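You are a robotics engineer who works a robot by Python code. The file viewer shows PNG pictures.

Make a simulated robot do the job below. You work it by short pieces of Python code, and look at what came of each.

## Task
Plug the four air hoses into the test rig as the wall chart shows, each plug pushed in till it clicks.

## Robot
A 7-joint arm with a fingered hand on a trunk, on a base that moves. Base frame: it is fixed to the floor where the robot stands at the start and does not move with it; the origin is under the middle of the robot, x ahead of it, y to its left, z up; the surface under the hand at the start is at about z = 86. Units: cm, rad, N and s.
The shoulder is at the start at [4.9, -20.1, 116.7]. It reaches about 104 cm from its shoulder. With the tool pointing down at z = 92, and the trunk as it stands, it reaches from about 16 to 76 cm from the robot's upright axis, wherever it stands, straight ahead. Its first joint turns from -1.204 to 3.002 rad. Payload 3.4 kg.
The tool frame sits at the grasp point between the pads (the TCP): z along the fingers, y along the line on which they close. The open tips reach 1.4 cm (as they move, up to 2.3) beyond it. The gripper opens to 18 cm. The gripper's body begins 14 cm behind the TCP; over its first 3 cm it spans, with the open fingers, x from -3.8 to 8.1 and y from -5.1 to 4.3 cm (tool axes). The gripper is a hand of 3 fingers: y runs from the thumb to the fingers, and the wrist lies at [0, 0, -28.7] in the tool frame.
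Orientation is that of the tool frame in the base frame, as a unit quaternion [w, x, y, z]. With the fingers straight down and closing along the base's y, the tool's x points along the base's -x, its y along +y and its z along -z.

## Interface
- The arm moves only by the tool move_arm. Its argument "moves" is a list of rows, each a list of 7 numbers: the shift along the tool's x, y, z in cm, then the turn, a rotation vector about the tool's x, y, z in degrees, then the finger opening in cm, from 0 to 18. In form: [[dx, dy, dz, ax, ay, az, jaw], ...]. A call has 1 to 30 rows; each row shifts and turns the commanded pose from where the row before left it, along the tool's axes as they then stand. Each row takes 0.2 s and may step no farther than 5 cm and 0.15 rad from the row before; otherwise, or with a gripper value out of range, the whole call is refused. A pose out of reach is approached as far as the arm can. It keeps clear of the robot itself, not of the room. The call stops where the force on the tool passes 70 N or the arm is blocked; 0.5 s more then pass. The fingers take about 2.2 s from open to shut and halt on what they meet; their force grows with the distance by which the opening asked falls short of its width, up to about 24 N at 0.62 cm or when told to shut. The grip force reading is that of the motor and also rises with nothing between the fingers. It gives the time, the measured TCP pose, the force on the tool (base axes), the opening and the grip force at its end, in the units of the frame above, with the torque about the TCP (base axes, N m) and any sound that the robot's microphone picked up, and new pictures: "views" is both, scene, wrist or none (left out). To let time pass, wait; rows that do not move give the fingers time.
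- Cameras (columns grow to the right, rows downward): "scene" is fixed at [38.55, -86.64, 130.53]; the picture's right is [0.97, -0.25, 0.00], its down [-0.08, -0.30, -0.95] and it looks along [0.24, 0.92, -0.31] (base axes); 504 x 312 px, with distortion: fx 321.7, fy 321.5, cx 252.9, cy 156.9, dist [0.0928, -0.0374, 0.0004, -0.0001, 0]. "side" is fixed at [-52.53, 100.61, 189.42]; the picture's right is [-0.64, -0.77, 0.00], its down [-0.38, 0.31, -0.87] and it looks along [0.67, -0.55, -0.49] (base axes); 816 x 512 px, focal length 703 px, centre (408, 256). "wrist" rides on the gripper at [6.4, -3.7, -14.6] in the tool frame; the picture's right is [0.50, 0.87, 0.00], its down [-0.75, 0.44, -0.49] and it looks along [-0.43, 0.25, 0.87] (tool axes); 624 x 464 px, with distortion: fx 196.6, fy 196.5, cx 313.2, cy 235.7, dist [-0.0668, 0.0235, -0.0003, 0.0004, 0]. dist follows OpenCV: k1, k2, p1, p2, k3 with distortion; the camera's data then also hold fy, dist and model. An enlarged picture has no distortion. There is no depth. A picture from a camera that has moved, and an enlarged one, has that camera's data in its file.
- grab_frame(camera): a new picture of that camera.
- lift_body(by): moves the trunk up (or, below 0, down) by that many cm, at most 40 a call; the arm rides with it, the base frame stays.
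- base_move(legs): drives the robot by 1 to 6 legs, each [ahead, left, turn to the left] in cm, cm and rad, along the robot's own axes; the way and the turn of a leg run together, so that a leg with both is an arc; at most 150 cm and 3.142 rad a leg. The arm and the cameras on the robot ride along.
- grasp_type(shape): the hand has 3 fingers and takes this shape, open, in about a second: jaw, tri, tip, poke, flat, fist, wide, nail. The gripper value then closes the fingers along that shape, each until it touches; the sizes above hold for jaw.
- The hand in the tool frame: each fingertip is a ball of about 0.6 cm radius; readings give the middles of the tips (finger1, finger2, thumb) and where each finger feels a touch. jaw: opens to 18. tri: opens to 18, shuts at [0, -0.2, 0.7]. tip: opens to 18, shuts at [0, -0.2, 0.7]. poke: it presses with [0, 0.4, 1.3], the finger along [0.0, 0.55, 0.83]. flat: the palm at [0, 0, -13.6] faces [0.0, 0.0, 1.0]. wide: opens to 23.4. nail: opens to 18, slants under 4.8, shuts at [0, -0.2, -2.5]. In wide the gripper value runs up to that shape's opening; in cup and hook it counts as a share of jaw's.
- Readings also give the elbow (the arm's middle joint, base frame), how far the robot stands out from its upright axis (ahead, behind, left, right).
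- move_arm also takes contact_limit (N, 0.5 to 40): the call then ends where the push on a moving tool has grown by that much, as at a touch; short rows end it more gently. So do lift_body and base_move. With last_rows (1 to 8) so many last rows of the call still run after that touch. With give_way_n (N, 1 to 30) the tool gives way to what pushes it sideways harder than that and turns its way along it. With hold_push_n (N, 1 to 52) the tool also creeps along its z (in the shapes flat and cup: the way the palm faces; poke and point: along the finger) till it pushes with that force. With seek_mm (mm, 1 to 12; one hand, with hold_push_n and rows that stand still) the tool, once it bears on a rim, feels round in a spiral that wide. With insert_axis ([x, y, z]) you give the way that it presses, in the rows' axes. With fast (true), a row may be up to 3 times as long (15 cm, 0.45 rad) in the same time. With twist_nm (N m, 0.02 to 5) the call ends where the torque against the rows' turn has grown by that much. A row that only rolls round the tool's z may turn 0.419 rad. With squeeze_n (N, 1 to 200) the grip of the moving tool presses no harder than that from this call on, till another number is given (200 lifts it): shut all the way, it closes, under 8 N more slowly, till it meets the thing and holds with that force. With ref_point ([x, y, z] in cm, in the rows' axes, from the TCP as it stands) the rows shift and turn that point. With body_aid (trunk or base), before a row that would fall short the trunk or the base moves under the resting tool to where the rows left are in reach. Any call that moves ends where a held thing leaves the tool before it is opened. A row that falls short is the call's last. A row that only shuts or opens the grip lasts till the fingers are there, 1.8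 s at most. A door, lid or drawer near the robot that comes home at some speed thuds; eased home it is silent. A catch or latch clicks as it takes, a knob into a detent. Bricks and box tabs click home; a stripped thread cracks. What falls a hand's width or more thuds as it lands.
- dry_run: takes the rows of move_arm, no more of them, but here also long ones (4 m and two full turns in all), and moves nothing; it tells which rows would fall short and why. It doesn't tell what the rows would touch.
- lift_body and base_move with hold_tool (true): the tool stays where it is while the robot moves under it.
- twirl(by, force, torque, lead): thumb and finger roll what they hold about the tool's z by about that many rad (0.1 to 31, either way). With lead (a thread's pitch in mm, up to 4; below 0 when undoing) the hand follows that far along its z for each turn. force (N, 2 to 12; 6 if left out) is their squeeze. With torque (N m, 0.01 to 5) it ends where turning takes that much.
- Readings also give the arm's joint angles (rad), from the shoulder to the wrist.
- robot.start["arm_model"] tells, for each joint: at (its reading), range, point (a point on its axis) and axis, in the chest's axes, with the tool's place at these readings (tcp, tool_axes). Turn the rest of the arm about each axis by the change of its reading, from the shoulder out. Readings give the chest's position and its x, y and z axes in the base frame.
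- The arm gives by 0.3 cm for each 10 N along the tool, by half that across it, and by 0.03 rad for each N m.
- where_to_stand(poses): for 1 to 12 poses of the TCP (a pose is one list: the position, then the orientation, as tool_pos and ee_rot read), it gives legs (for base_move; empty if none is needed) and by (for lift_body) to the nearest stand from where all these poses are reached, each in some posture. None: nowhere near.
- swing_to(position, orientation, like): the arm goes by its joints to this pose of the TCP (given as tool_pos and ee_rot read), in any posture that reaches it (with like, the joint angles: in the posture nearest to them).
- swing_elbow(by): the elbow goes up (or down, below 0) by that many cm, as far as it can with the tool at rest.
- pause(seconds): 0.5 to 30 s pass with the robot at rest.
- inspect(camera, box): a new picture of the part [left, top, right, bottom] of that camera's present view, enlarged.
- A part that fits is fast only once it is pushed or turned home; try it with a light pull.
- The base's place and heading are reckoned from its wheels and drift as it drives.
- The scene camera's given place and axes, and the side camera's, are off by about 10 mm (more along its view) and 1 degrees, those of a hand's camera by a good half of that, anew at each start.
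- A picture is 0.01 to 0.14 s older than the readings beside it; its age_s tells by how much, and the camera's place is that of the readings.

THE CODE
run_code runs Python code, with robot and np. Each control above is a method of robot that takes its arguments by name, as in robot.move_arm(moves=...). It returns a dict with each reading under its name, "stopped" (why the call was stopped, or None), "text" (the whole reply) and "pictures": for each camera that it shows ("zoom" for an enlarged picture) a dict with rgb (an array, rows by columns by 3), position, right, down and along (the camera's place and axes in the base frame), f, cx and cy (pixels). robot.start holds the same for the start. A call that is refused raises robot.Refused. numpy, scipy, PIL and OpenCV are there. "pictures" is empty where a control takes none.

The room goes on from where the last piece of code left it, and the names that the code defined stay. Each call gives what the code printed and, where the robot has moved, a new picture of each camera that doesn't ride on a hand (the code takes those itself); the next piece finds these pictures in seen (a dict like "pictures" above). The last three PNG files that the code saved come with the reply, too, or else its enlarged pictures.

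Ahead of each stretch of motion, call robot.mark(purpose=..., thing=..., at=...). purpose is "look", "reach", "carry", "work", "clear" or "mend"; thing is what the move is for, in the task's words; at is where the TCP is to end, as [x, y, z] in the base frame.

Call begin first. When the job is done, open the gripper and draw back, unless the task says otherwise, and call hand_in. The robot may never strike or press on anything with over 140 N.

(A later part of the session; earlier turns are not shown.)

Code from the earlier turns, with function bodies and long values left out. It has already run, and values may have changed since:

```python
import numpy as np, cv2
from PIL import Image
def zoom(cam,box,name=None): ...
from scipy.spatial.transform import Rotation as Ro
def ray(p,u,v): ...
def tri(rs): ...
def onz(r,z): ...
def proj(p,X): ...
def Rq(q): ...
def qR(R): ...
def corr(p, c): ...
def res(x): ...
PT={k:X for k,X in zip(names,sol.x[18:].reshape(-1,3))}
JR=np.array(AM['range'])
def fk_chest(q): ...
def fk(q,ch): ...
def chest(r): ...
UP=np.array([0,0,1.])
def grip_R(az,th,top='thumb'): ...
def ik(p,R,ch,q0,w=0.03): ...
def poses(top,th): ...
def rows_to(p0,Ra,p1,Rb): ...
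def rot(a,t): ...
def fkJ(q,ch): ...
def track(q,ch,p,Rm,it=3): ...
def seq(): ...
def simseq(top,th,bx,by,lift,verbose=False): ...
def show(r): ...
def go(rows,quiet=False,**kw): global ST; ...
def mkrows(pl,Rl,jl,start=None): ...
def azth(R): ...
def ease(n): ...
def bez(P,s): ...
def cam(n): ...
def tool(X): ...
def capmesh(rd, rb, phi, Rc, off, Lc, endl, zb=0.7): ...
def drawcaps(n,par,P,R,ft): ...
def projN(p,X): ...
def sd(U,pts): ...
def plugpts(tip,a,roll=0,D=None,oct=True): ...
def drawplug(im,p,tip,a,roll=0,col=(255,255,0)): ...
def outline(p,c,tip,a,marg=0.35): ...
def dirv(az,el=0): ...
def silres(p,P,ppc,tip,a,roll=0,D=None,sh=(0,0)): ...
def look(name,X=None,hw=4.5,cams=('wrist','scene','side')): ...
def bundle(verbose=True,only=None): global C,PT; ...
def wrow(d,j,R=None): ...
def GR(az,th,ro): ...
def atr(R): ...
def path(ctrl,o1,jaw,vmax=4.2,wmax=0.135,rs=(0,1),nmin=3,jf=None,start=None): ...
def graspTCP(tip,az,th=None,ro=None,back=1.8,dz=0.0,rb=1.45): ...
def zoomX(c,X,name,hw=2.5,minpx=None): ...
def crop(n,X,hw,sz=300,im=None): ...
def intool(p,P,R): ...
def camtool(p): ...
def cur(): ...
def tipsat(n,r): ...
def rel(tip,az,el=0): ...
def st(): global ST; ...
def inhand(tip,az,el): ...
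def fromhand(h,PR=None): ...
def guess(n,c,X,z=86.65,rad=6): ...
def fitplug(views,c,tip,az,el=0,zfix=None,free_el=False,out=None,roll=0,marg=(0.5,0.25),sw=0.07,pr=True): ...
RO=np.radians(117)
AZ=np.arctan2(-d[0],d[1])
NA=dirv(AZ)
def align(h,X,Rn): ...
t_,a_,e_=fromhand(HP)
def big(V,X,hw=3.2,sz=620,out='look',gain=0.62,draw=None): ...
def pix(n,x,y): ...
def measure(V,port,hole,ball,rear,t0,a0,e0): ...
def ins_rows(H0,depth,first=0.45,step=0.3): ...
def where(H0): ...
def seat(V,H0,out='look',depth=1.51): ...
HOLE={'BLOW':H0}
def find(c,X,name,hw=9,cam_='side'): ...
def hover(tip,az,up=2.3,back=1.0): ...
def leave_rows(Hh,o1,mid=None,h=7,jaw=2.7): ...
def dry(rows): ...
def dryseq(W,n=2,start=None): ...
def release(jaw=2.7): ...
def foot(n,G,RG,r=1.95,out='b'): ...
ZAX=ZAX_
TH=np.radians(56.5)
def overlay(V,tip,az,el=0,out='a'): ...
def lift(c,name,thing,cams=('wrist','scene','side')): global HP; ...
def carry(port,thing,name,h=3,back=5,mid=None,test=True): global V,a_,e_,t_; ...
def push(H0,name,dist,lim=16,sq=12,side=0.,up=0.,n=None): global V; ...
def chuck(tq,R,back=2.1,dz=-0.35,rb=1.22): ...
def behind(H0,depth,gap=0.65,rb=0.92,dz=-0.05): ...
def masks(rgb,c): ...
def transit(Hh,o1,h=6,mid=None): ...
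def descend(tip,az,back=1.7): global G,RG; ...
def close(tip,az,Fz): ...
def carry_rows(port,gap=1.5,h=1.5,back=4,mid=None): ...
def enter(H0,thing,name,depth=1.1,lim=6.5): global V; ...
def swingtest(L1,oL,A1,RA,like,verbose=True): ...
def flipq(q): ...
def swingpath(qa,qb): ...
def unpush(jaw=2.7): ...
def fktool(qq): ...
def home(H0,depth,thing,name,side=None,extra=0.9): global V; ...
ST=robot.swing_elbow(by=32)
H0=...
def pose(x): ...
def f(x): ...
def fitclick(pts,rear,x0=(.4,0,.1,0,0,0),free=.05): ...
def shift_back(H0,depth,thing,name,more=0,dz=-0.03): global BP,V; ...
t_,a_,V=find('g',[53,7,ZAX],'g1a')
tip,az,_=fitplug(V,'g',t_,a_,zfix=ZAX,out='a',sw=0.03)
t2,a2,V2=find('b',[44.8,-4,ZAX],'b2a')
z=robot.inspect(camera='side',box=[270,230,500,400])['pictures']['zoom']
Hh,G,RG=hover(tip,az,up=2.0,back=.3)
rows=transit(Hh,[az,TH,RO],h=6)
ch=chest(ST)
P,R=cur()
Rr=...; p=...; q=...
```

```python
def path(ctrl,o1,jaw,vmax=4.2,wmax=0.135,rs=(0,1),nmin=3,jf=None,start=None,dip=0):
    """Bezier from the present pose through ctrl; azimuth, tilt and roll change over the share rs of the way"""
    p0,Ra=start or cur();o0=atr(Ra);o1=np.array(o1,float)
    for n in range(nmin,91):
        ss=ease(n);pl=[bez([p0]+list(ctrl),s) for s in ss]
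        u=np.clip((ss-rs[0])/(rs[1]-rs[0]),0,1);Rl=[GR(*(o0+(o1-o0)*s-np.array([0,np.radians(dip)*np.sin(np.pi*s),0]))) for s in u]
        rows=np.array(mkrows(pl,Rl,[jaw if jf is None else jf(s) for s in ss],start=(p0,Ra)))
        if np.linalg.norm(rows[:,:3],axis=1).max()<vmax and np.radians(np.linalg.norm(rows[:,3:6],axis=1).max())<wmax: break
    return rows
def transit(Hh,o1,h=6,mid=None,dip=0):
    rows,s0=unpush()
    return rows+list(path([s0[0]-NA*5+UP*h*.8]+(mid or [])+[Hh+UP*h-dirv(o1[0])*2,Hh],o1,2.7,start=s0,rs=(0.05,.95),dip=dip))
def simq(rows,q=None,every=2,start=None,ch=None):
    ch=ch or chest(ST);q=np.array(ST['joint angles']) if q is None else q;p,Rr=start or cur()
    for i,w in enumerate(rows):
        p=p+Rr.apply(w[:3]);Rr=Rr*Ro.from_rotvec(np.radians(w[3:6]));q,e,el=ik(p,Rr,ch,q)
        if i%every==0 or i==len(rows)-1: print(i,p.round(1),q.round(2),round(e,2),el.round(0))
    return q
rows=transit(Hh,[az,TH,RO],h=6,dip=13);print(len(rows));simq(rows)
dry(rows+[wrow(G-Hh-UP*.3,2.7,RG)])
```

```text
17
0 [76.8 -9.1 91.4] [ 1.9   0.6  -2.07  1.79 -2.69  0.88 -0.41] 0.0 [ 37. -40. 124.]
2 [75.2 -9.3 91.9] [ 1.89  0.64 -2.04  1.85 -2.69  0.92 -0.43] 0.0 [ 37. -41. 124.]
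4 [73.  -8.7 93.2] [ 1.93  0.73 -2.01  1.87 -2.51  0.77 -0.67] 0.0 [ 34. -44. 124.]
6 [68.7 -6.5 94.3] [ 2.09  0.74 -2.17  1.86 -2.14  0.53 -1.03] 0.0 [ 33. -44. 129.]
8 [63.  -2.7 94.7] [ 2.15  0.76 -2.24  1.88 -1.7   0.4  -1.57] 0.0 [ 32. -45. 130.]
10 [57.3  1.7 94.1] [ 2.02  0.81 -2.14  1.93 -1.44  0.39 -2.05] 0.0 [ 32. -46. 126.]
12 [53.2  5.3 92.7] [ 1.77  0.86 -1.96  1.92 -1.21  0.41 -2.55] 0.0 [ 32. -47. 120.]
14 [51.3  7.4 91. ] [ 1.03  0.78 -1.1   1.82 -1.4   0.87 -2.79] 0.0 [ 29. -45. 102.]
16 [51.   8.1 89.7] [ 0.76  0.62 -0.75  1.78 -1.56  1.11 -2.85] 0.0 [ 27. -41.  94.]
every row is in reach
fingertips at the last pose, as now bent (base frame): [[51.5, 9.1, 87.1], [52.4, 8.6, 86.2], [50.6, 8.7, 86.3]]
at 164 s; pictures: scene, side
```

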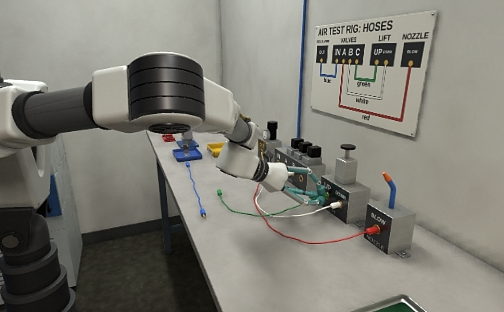

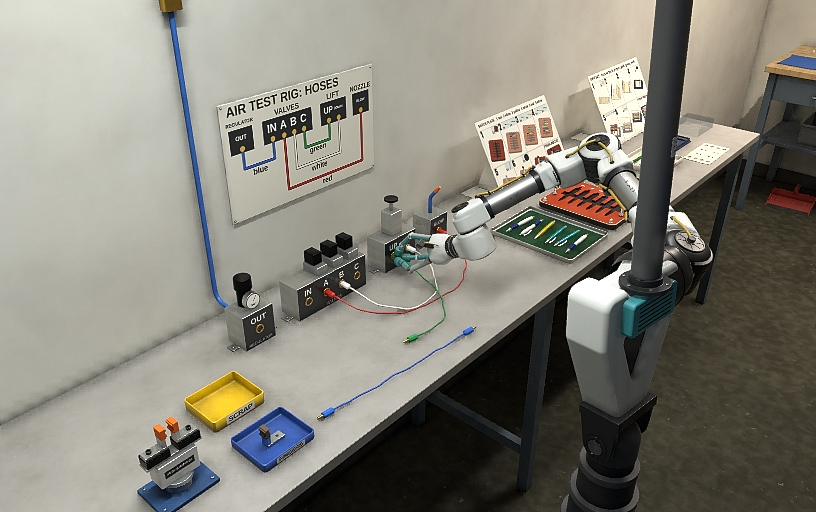

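```python
robot.mark(purpose='reach',thing='green hose, second plug',at=[float(v) for v in Hh])
r=go(rows,quiet=True);print(r['stopped'],cur()[0],Hh,np.degrees(atr(cur()[1])),r['contact_force'],r['joint angles'],r['elbow'])
V=look('g2n',HOLE['UP']-2*NA,cams=('scene','side'));seat(V,HOLE['UP'],out='b')
V=look('g1b',tip-2*dirv(az));tip,az,_=fitplug(V,'g',tip,az,zfix=ZAX,out='a',sw=0.03)
```

```text
None [51.28  8.15 89.41] [51.3   8.16 89.7 ] [ 85.6   56.78 117.56] [0.8, -0.5, 0.0] [1.379, 0.84, -1.609, 1.827, -1.066, 0.583, -3.002] [31.74, -46.55, 108.47]
tip [51.64 12.15 86.7 ] az,el,roll [86.25  0.09 -2.37] shifts [ 0.01 -0.   -0.    0.    0.07 -0.01  1.01] n [163, 0, 205] cost 14.7
at 168 s; pictures: scene, side, b.png, look.png, a.png
```

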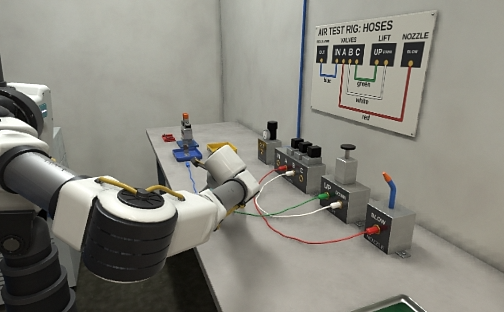

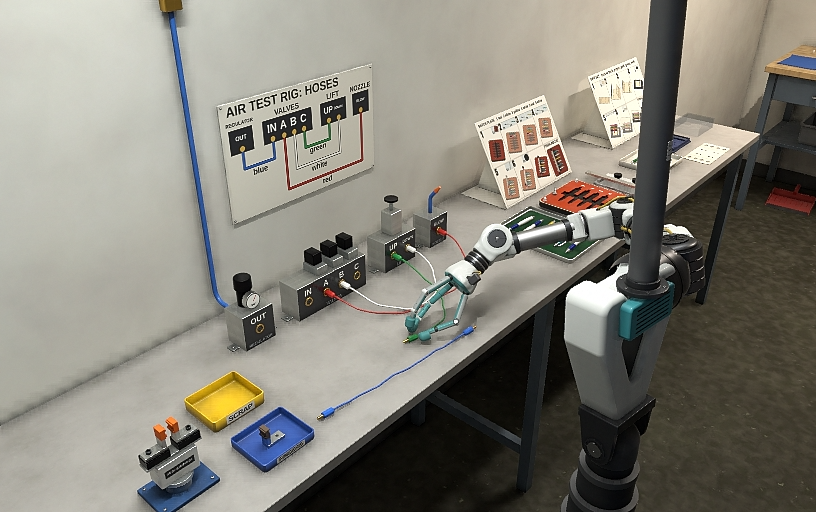

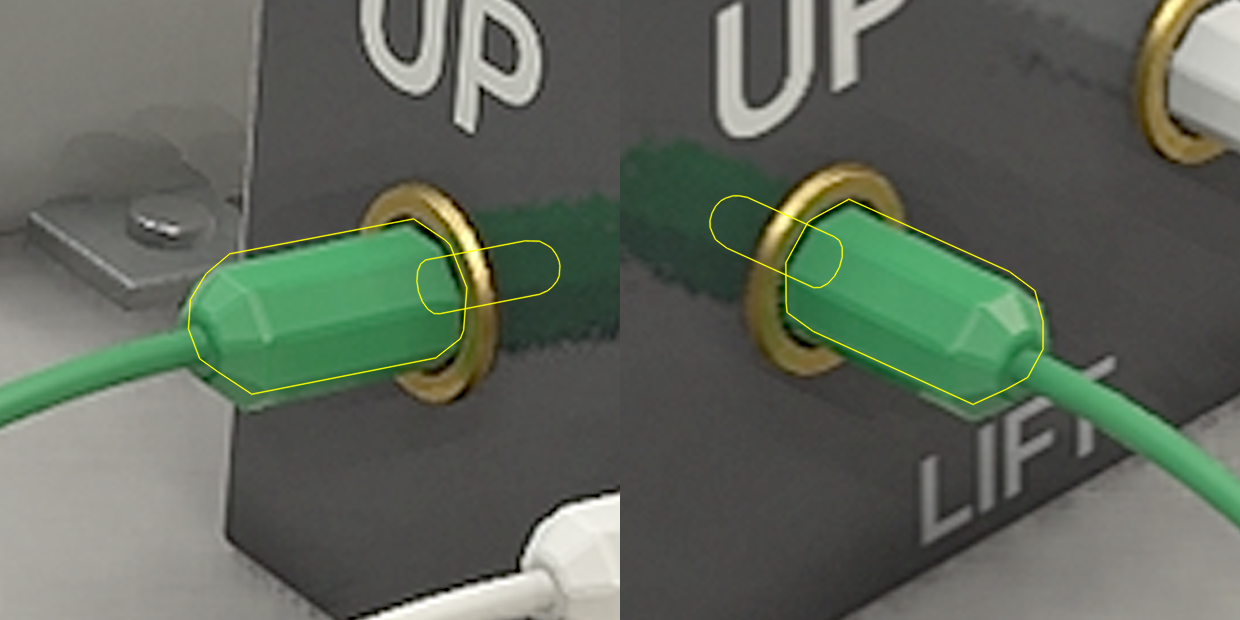

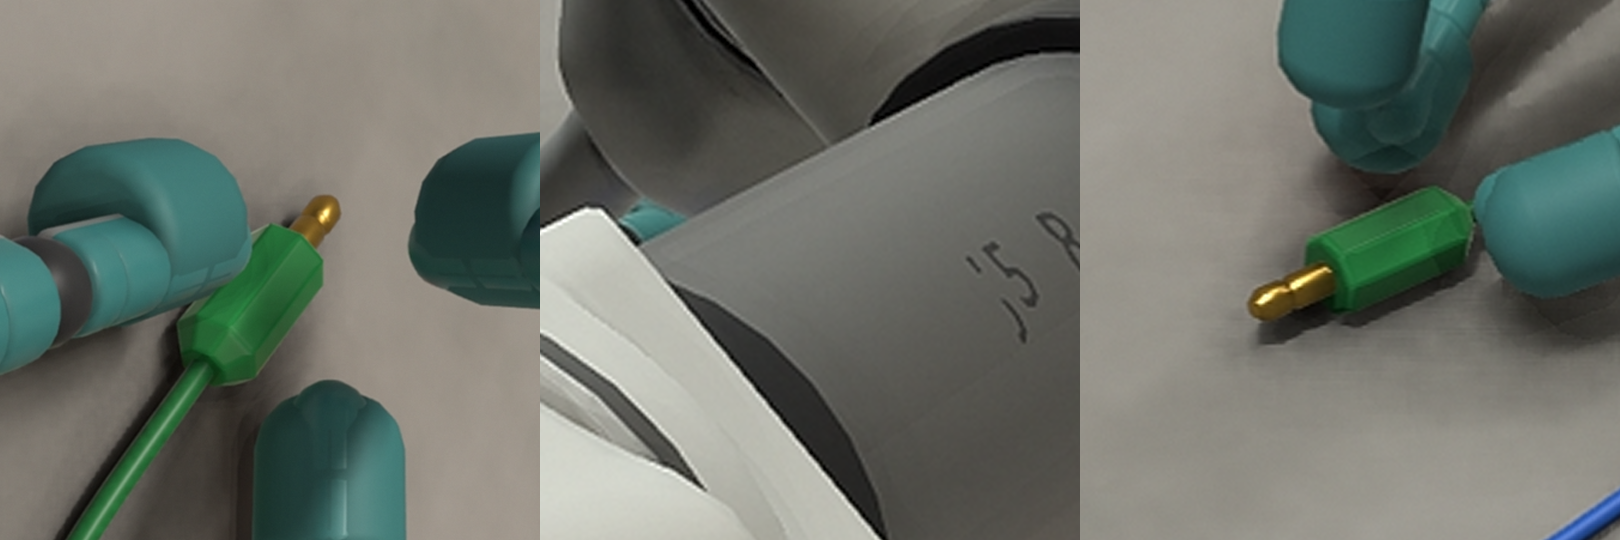

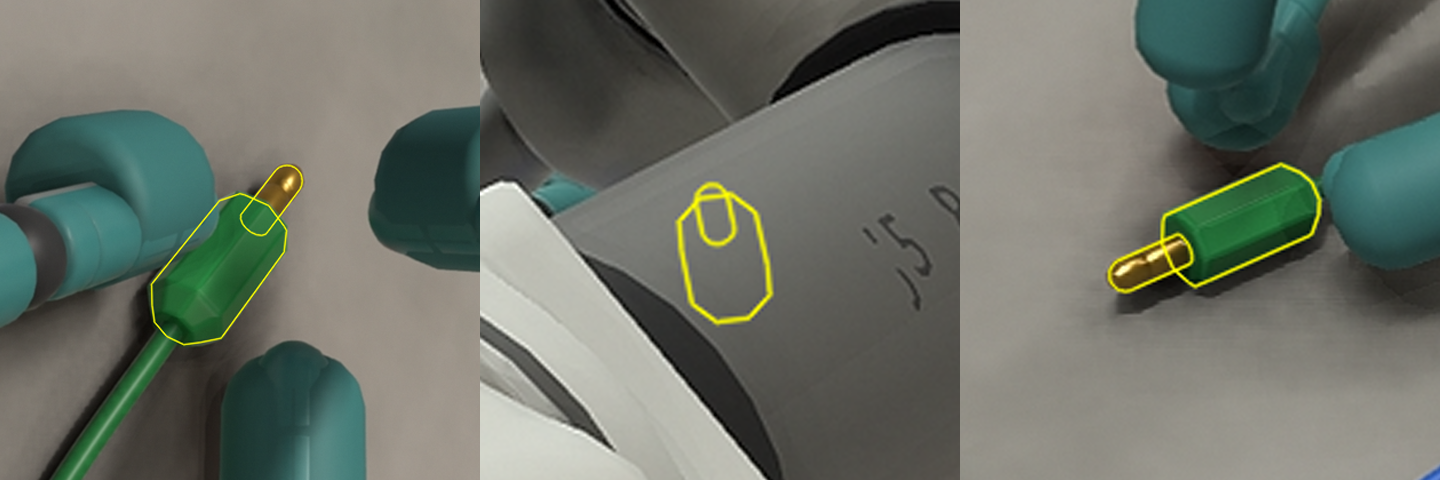

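```python
G,RG=graspTCP(tip,az,dz=0.08,rb=1.3,back=1.8)
robot.mark(purpose='reach',thing='green hose, second plug',at=[float(v) for v in G])
Fz=descend(tip,az,back=1.8);print(ST['joint angles'],ST['elbow'],np.degrees(atr(cur()[1])))
V=look('g1c',tip-2*dirv(az),cams=('wrist','side'));overlay(V,tip,az,0,'look')
```

```text
down None [51.48  8.64 87.57] [51.44  8.61 87.71] F [0.3, -0.5, 5.4] 2.02 0.0
tips vs plug face (fwd,left,up): [array([-0.45, -0.14,  1.88]), array([-1.82, -1.38, -0.06]), array([-1.85,  1.12, -0.14])]
touch: [None, array([-2.27, -1.99, -0.85]), array([-1.38,  1.26, -0.84])]
[1.302, 0.81, -1.543, 1.785, -1.103, 0.621, -3.009] [31.89, -45.81, 106.31] [ 86.45  56.54 116.83]
at 170 s; pictures: scene, side, look.png
```

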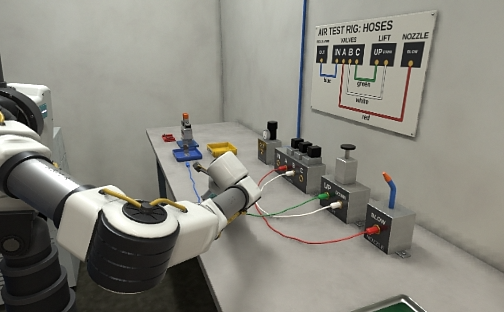

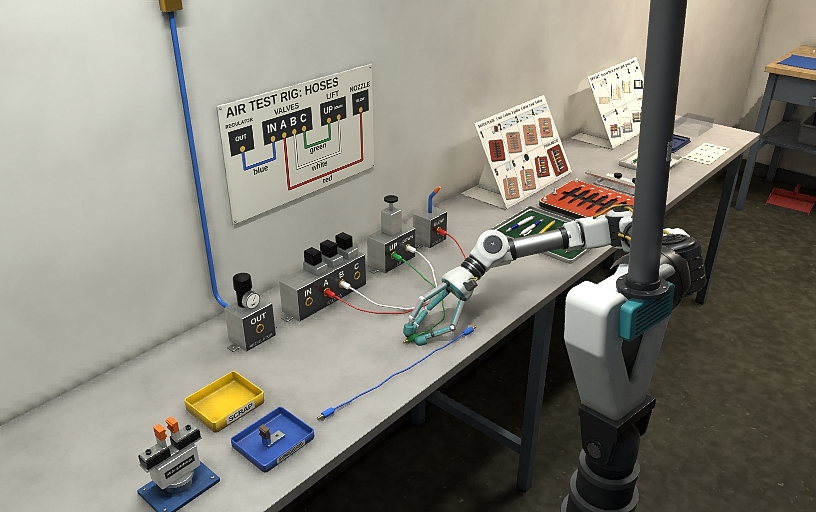

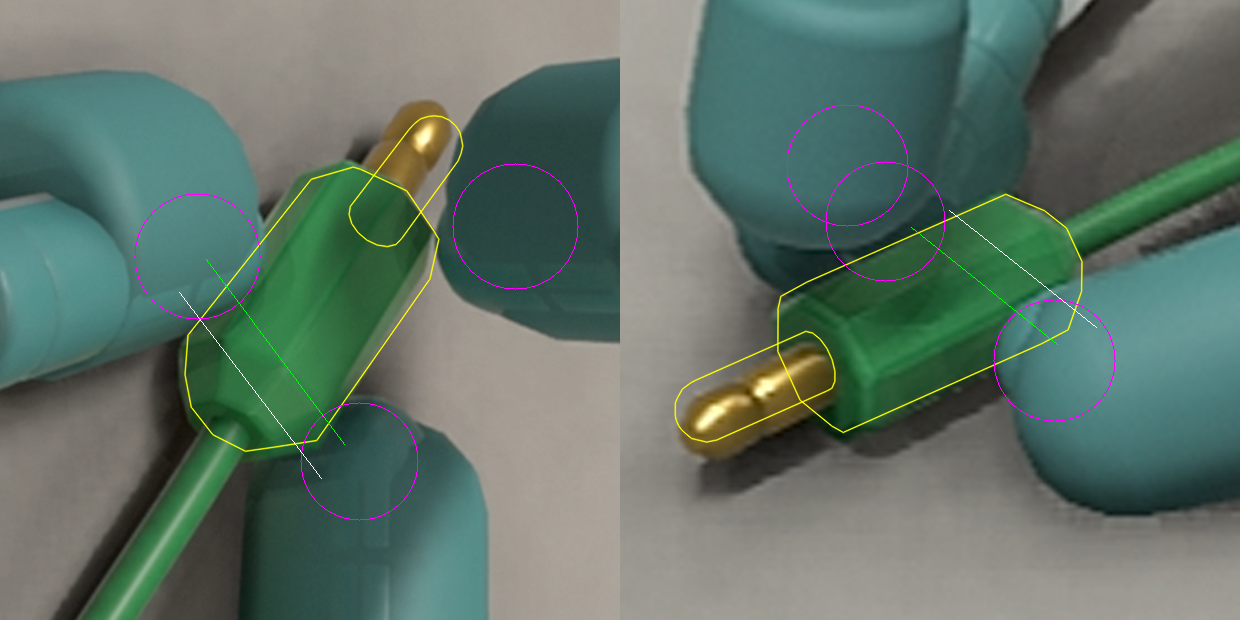

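```python
robot.mark(purpose='reach',thing='green hose, second plug',at=[float(v) for v in cur()[0]])
close(tip,az,Fz)
V=look('g1d',tip-2*dirv(az),cams=('wrist','side'));overlay(V,tip,az,0,'look')
```

```text
shut None F [-0.2, 0.5, 2.9] gap 1.17 6.7 [[0.67, 0.38, 0.66], [-1.02, 0.96, 0.72], [-0.02, -1.21, 0.7]]
tips vs plug face (fwd,left,up): [array([-0.88, -0.06,  1.13]), array([-1.51, -1.34,  0.06]), array([-1.59,  1.05, -0.01])]
touch: [array([-0.8 , -0.07,  0.65]), array([-1.62, -0.93, -0.12]), array([-1.57,  0.58,  0.04])]
at 171 s; pictures: scene, side, look.png
```

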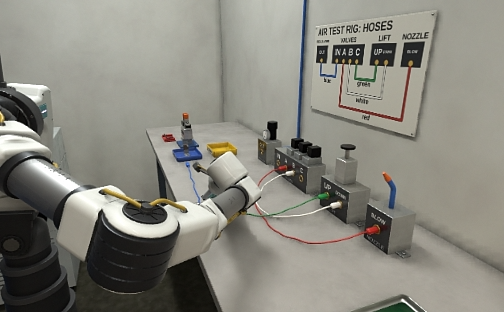

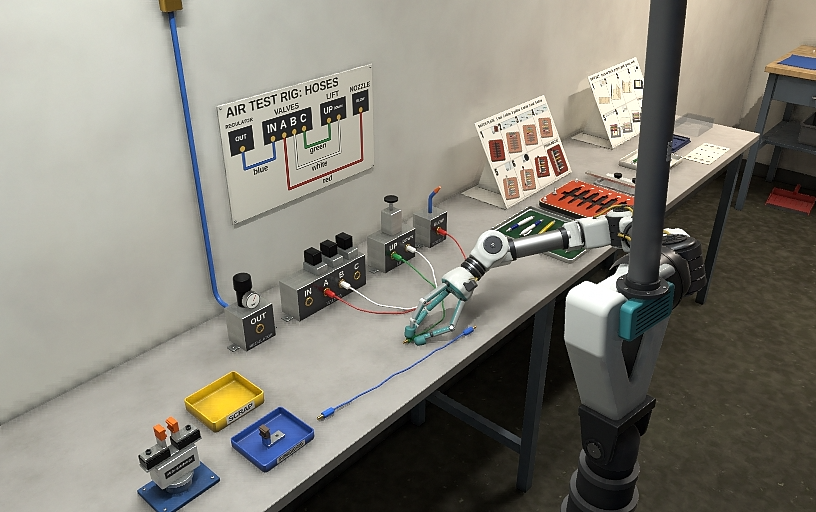

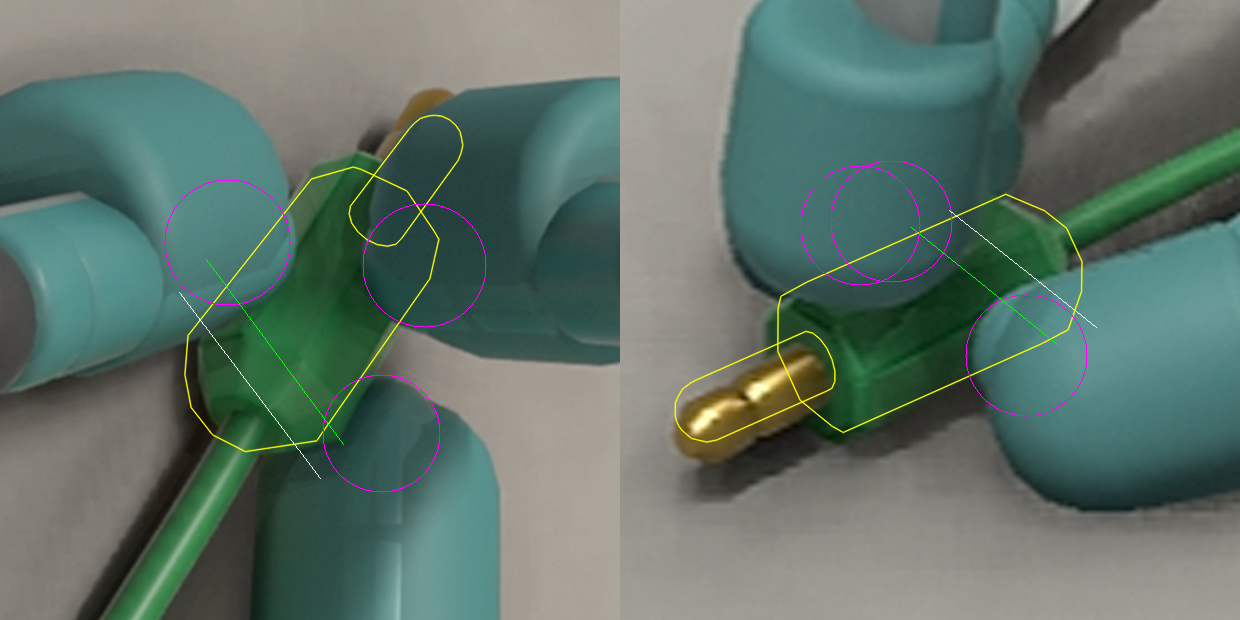

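```python
HP=inhand(tip-UP*.15+dirv(az)*.1,az,-0.04)
def carry_rows(port,gap=1.5,h=1.5,back=4,mid=None,dip=0):
    T,RT=align(HP,PT[port]-NA*gap,GR(AZ,TH,RO));P,R=cur()
    pre=[wrow(UP*.4,0,R),wrow(UP*.9,0,R)];P2=P+UP*1.2
    ctrl=[P2+UP*h]+(mid or [])+[T-NA*back+UP*h*.6,T]
    return pre+list(path(ctrl,atr(RT),0,vmax=3.2,wmax=0.12,rs=(0.03,.92),start=(P2,R),dip=dip)),T,RT
rows,T,RT=carry_rows('C',h=6,back=7);simq(rows,every=3)
carry('C','green plug to port C','g1e',h=6,back=7)
```

```text
0 [51.4  8.8 87.9] [ 0.86  0.67 -0.9   1.75 -1.47  1.01 -2.88] 0.0 [ 28. -42.  95.]
3 [51.6  8.7 90. ] [ 0.8   0.63 -0.76  1.81 -1.59  1.08 -2.76] 0.0 [ 27. -41.  93.]
6 [53.7  8.1 92.2] [ 0.79  0.66 -0.72  1.96 -1.84  1.01 -2.37] 0.0 [ 27. -42.  94.]
9 [58.7  6.8 93.6] [ 0.8   0.59 -0.67  2.05 -2.24  1.1  -1.92] 0.0 [ 28. -40.  93.]
12 [65.3  5.4 93.6] [ 1.    0.56 -0.88  2.02 -2.6   1.21 -1.41] 0.0 [ 33. -38.  97.]
15 [70.7  4.9 92.5] [ 1.78  0.42 -1.8   1.85 -2.58  1.16 -0.48] 0.0 [ 41. -33. 120.]
18 [73.4  5.  91.4] [ 1.82  0.35 -1.88  1.73 -2.56  1.13 -0.41] 0.0 [ 42. -30. 121.]
19 [73.36  4.97 91.31] [  8.07  58.93 117.  ] every row is in reach
None [73.22  4.89 91.3 ] [0.3, -0.5, 0.1] gap 1.16 4.1 [[0.43, 0.33, 0.63], [-0.98, 0.82, 0.7], [-0.02, -1.21, 0.7]] [1.431, 0.429, -1.407, 1.784, -2.74, 1.311, -0.773] [40.21, -33.13, 108.69]
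at 175 s; pictures: scene, side, look.png
```

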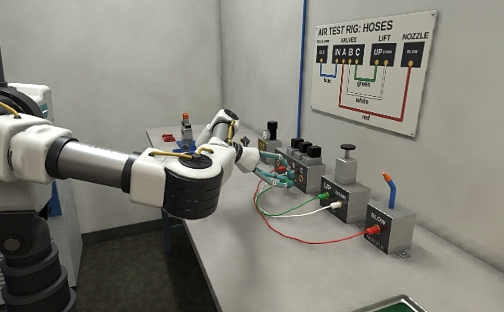

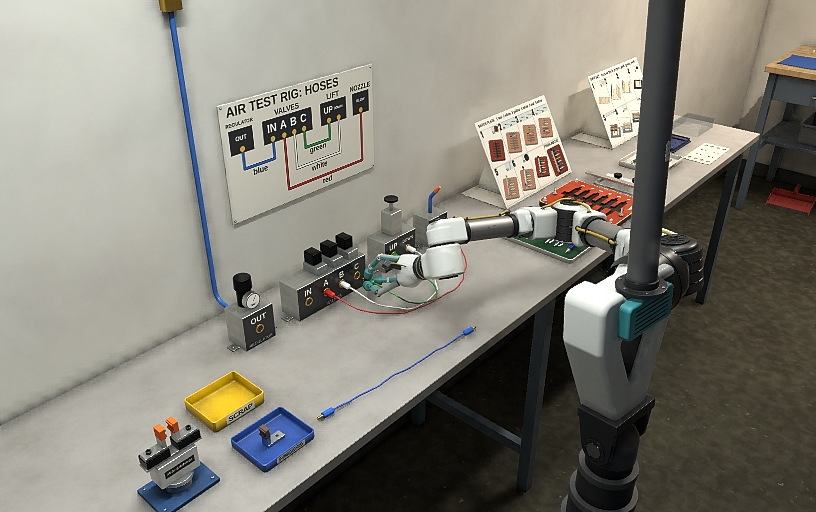

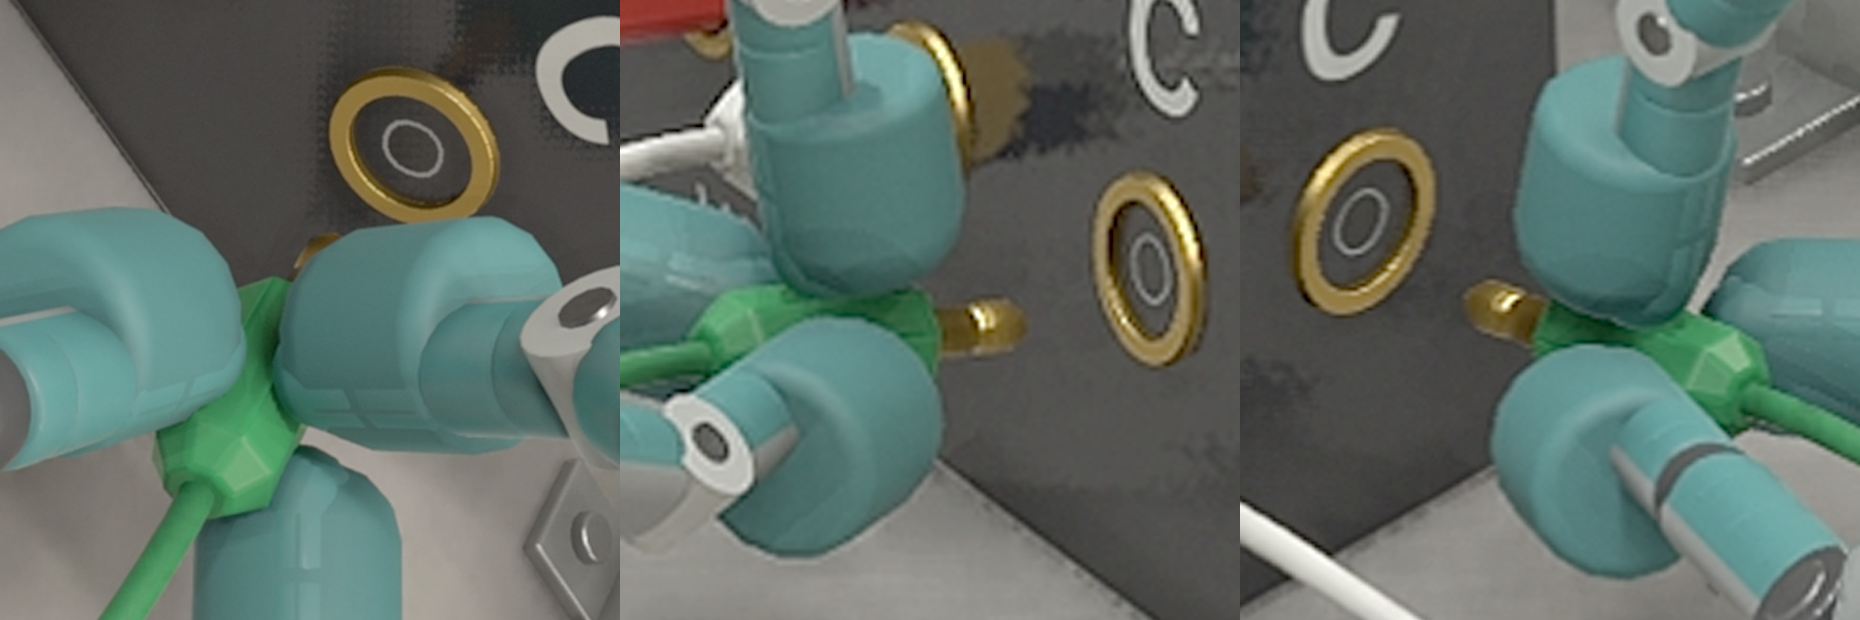

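```python
H0,tip2,az2,el2=measure(V,'C',[(413,149),(1150,270),(1362,222)],[(328,262),(1002,324),(1488,304)],[(198,491),(713,357),(1748,400)],t_,a_,e_)
HP=inhand(tip2,az2,el2);rel(tip2,az2,el2)
T,RT=align(HP,H0-NA*.5,cur()[1]);print(np.degrees(atr(RT)));print(ik(T,RT,chest(ST),np.array(ST['joint angles'])))
```

```text
hole [78.38  5.76 90.48] vs [78.31  5.68 90.45] view shifts [array([ 0.06, -0.08]), array([-0.02,  0.05]), array([0.05, 0.02])] cost 6.7
tip - hole (fwd,left,up) [-1.76 -0.09 -0.36] yaw,pitch [ 3.15 -3.55]
tips vs plug face (fwd,left,up): [array([-1.23, -0.01,  1.15]), array([-1.71, -1.06,  0.2 ]), array([-1.61,  1.18,  0.14])]
touch: [array([-1.17,  0.01,  0.7 ]), array([-1.81, -0.68,  0.24]), array([-1.63,  0.78,  0.15])]
[  4.6   62.46 117.15]
(array([ 1.88,  0.26, -1.99,  1.71, -2.6 ,  1.17, -0.24]), np.float64(0.00030291694946385804), array([ 42.48, -26.84, 123.22]))
at 175 s; pictures: a.png
```

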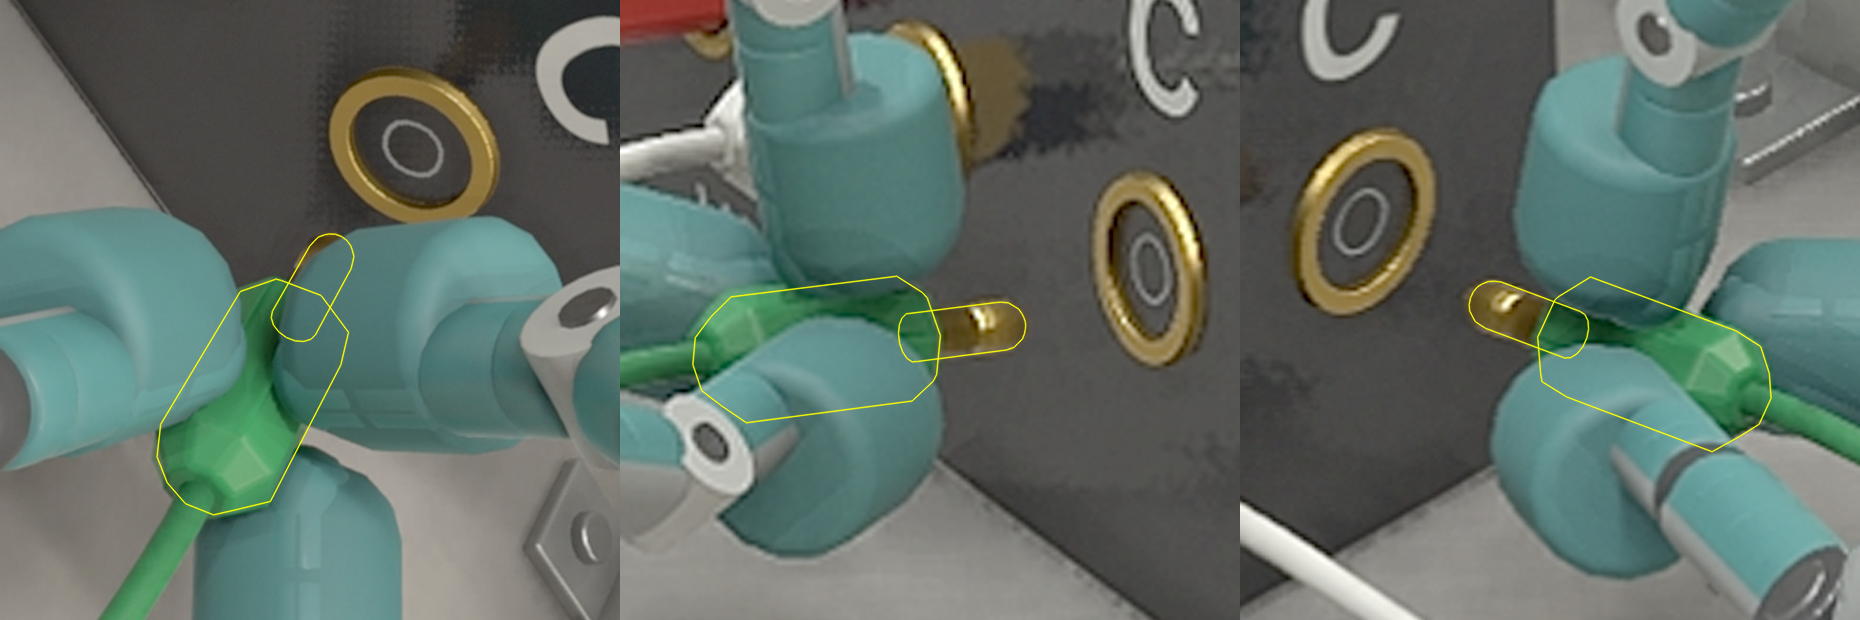

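```python
def near(H0,thing,share=.6,gap=0.45):
    P,R=cur();_,RT=align(HP,H0,R);rv=(R.inv()*RT).as_rotvec()*share;RT=R*Ro.from_rotvec(rv);T=H0-NA*gap-RT.apply(HP[0])
    robot.mark(purpose='carry',thing=thing,at=[float(v) for v in T])
    d=T-P;lat=d-NA*(d@NA)
    r=go(mkrows([P+lat*.8+(d-lat)*.4,P+lat+(d-lat)*.8,T],[R*Ro.from_rotvec(rv*.7),RT,RT],[0,0,0],start=(P,R)),quiet=True)
    print(r['stopped'],'gap',r['finger_gap'],r['finger_force'],r['joint angles'],r['elbow']);where(H0)
def push_in(H0,thing,name,depth=1.05,lim=6.5,k=.8):
    global V
    P,R=cur();t,a,e=fromhand(HP);d=H0-t;fw=d@NA;lat=(d-NA*fw)*k;n=int(np.ceil((fw+depth)/.3))
    robot.mark(purpose='work',thing=thing,at=[float(v) for v in P+lat+NA*(fw+depth)])
    r=go([wrow(NA*(fw+depth)/n+lat*(i==0),0,R) for i in range(n)],contact_limit=lim,quiet=True)
    print(r['stopped'],r.get('heard'),'gap',r['finger_gap'],r['finger_force'],r['joint angles']);where(H0);rel(H0+NA*.8,AZ)
    V=look(name,H0-2*NA);big(V,H0-1.6*NA,hw=3.2,draw=lambda im,p,n:drawplug(im,p,H0+NA*.8,NA))
near(H0,'green plug to port C')
t_,a_,e_=fromhand(HP);V=look('g1f',H0-1.5*NA,hw=3.5);big(V,H0-1.2*NA,hw=2.4,draw=lambda im,p,n:drawplug(im,p,t_,dirv(a_,e_)))
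```

```text
None gap 1.16 4.2 [1.426, 0.401, -1.41, 1.749, -2.793, 1.316, -0.749] [40.54, -32.21, 108.54]
stem tip by the hand (fwd,left,up) [-0.29 -0.16 -0.09] force [ 0.83  0.19 -1.  ]
at 176 s; pictures: scene, side, look.png
```

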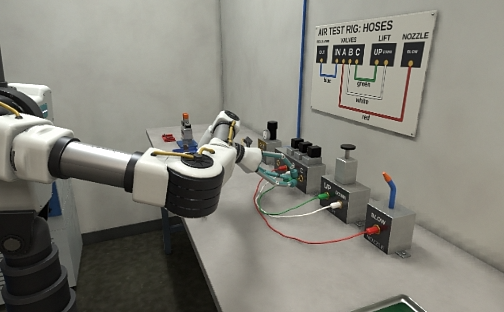

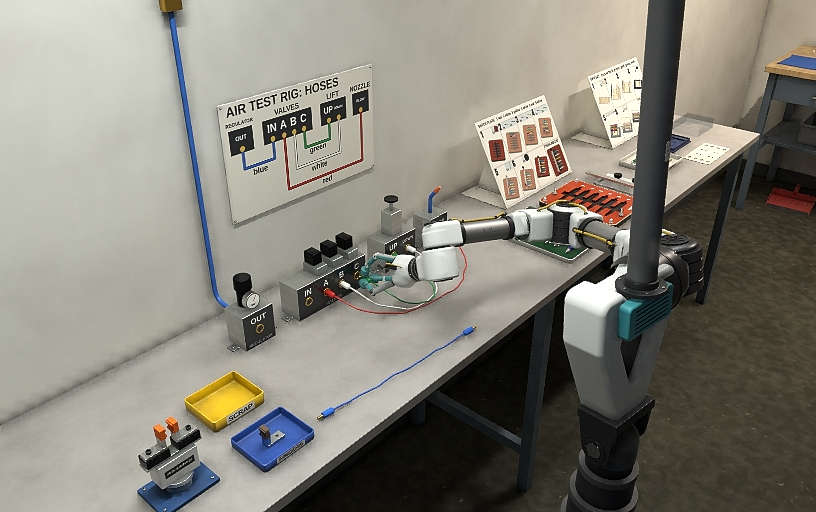

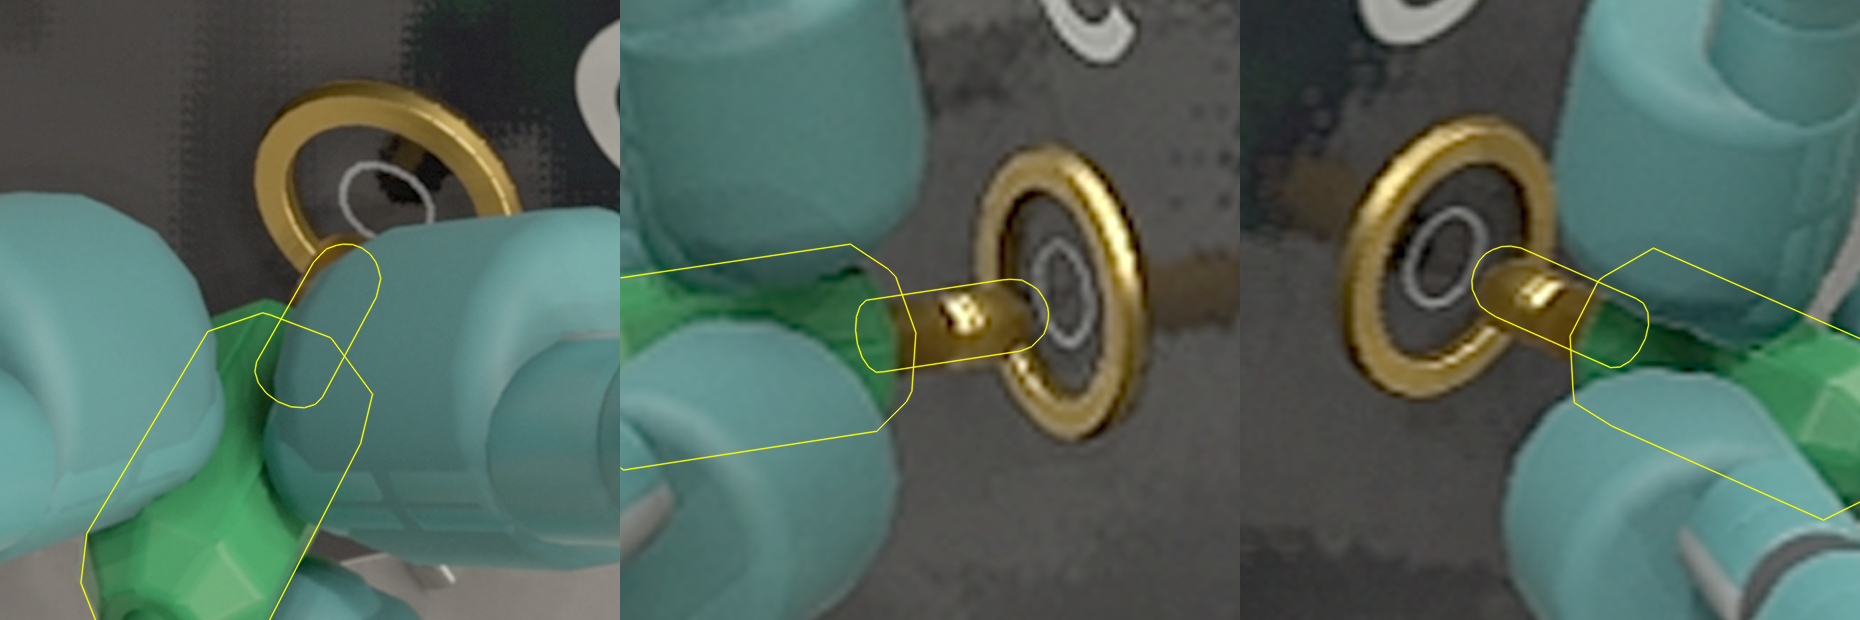

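```python
H1,tip2,az2,el2=measure(V,'C',[(386,201),(1065,293),(1446,257)],[None,(1002,322),(1513,294)],[None,None,None],t_,a_,e_)
```

```text
hole [78.42  5.75 90.51] vs [78.31  5.68 90.45] view shifts [array([ 0.11, -0.11]), array([-0.04,  0.07]), array([0.06, 0.05])] cost 0.1
tip - hole (fwd,left,up) [-0.34 -0.1  -0.12] yaw,pitch [ 1.3  -1.51]
at 176 s; pictures: a.png
```

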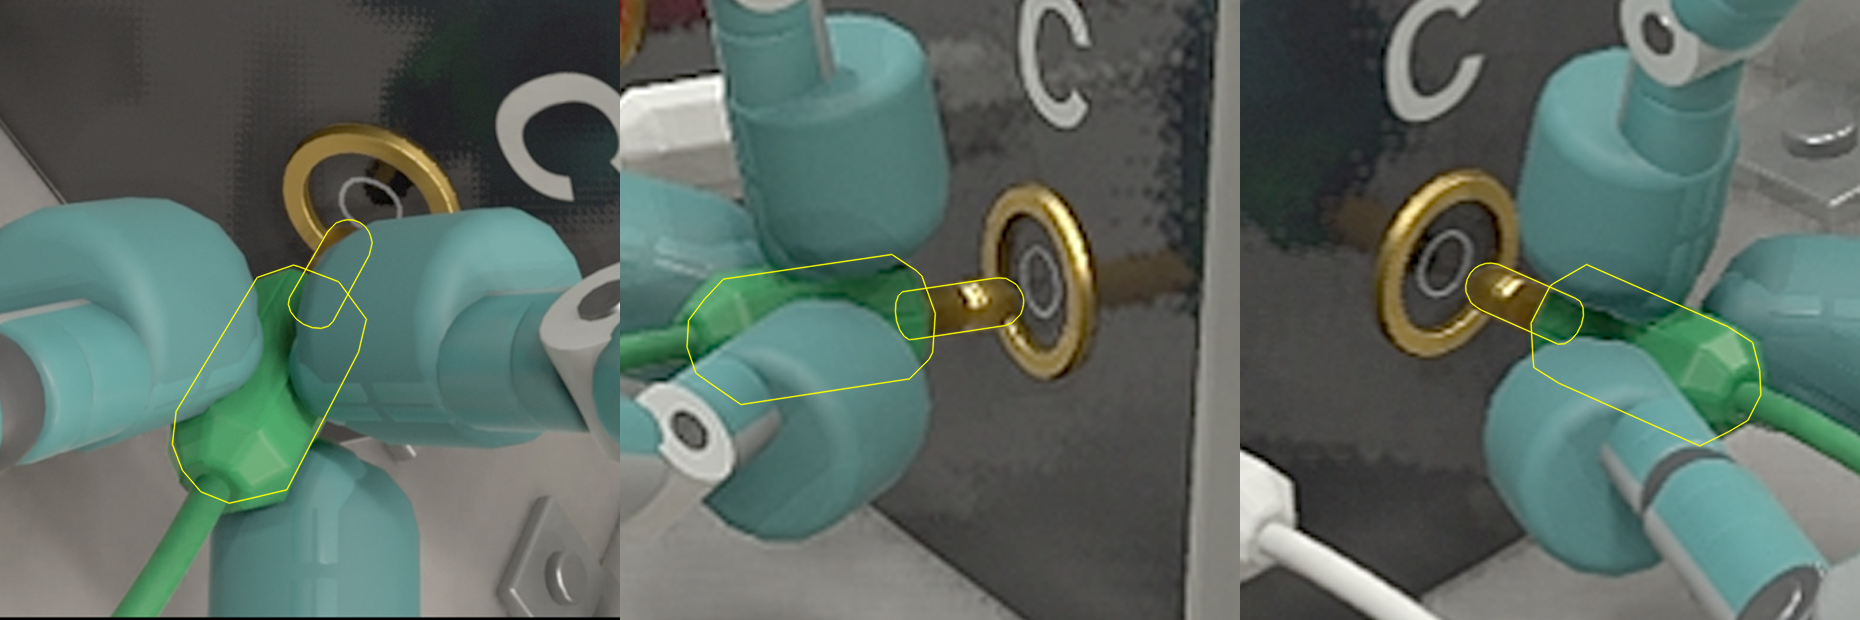

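```python
HP=inhand(tip2+(H0-H1),az2,el2)
push_in(H0,'push green plug into C','g1g',depth=1.05,k=1.1)
```

```text
None None gap 1.23 6.2 [1.431, 0.384, -1.407, 1.698, -2.784, 1.286, -0.768]
stem tip by the hand (fwd,left,up) [ 0.92 -0.11 -0.17] force [-3.34 -0.04  0.6 ]
tips vs plug face (fwd,left,up): [array([-0.99, -0.1 ,  1.06]), array([-1.57, -1.23,  0.16]), array([-1.57,  0.93,  0.2 ])]
touch: [array([-1.15, -0.07,  0.68]), array([-1.56, -0.86,  0.16]), array([-1.45,  0.56,  0.04])]
at 178 s; pictures: scene, side, look.png
```

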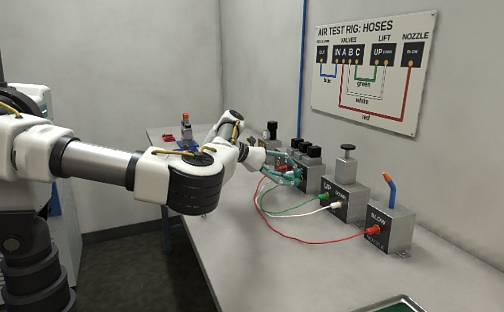

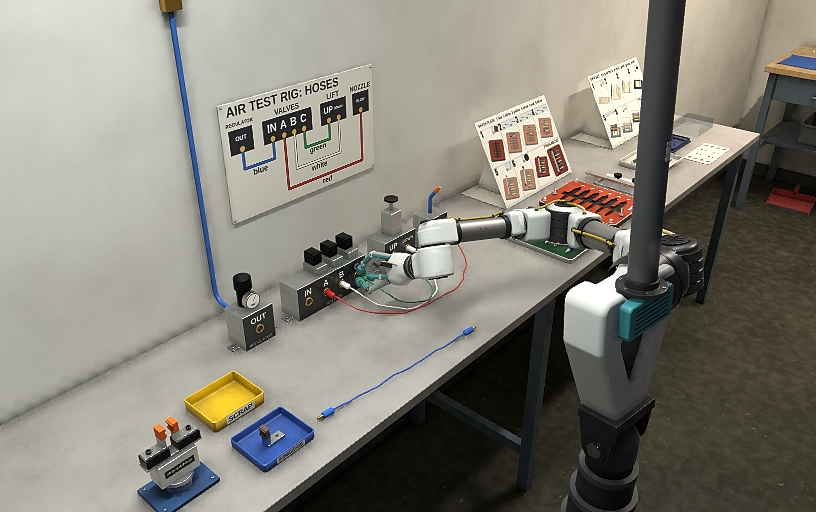

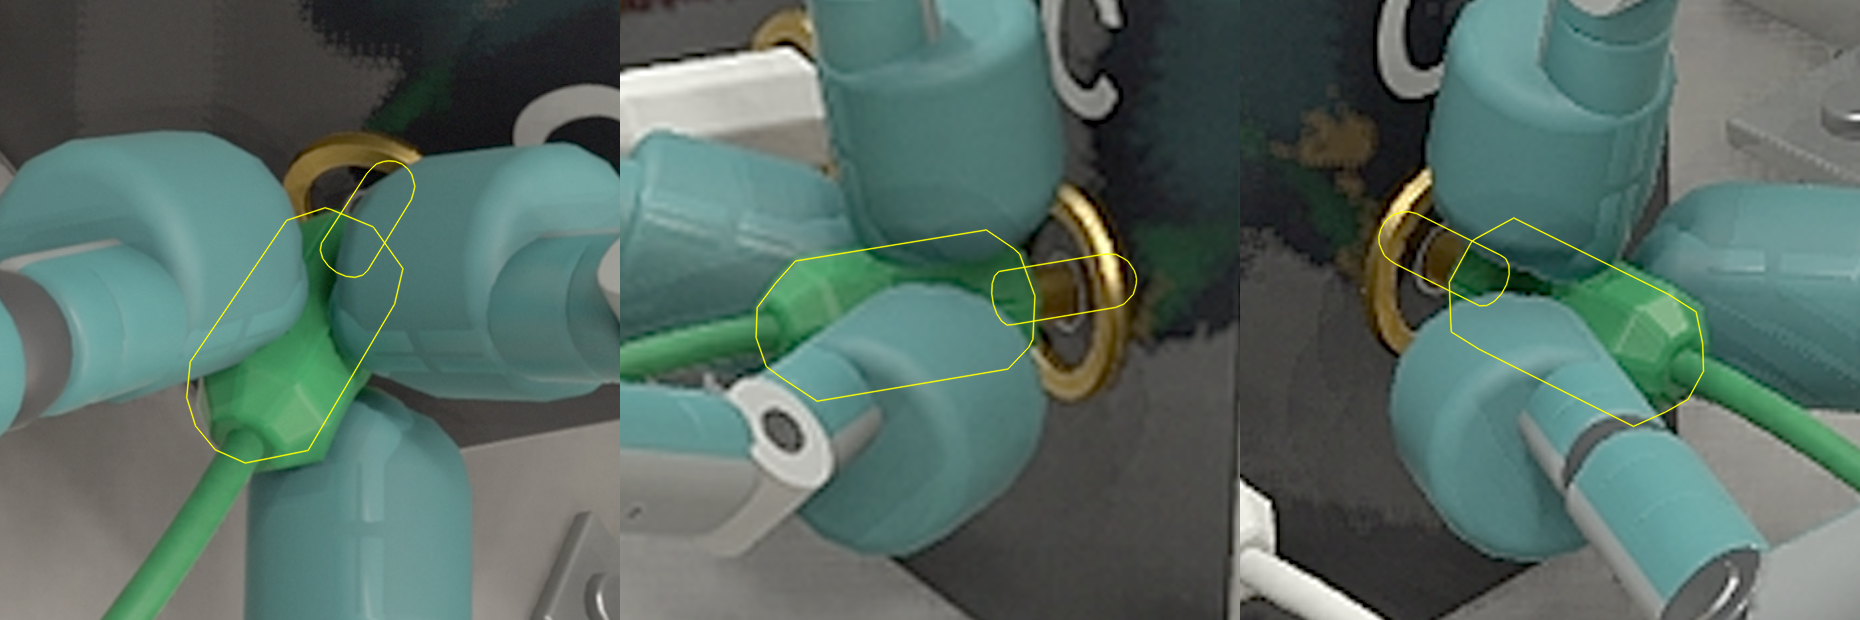

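```python
THP=np.radians(61.5)
shift_back(H0,0.85,'push green plug into C','g1h',dz=0.0)
```

```text
None [74.    5.17 91.3 ] [73.97  5.15 91.22] [-0.2, 0.2, 0.8] 0.58 0.1 [1.433, 0.422, -1.431, 1.78, -2.798, 1.29, -0.784] [40.53, -32.92, 108.81]
tips vs plug face (fwd,left,up): [array([-2.62,  0.02,  1.37]), array([-3.29, -0.86,  0.01]), array([-3.38,  0.83,  0.12])]
at 181 s; pictures: scene, side, look.png
```

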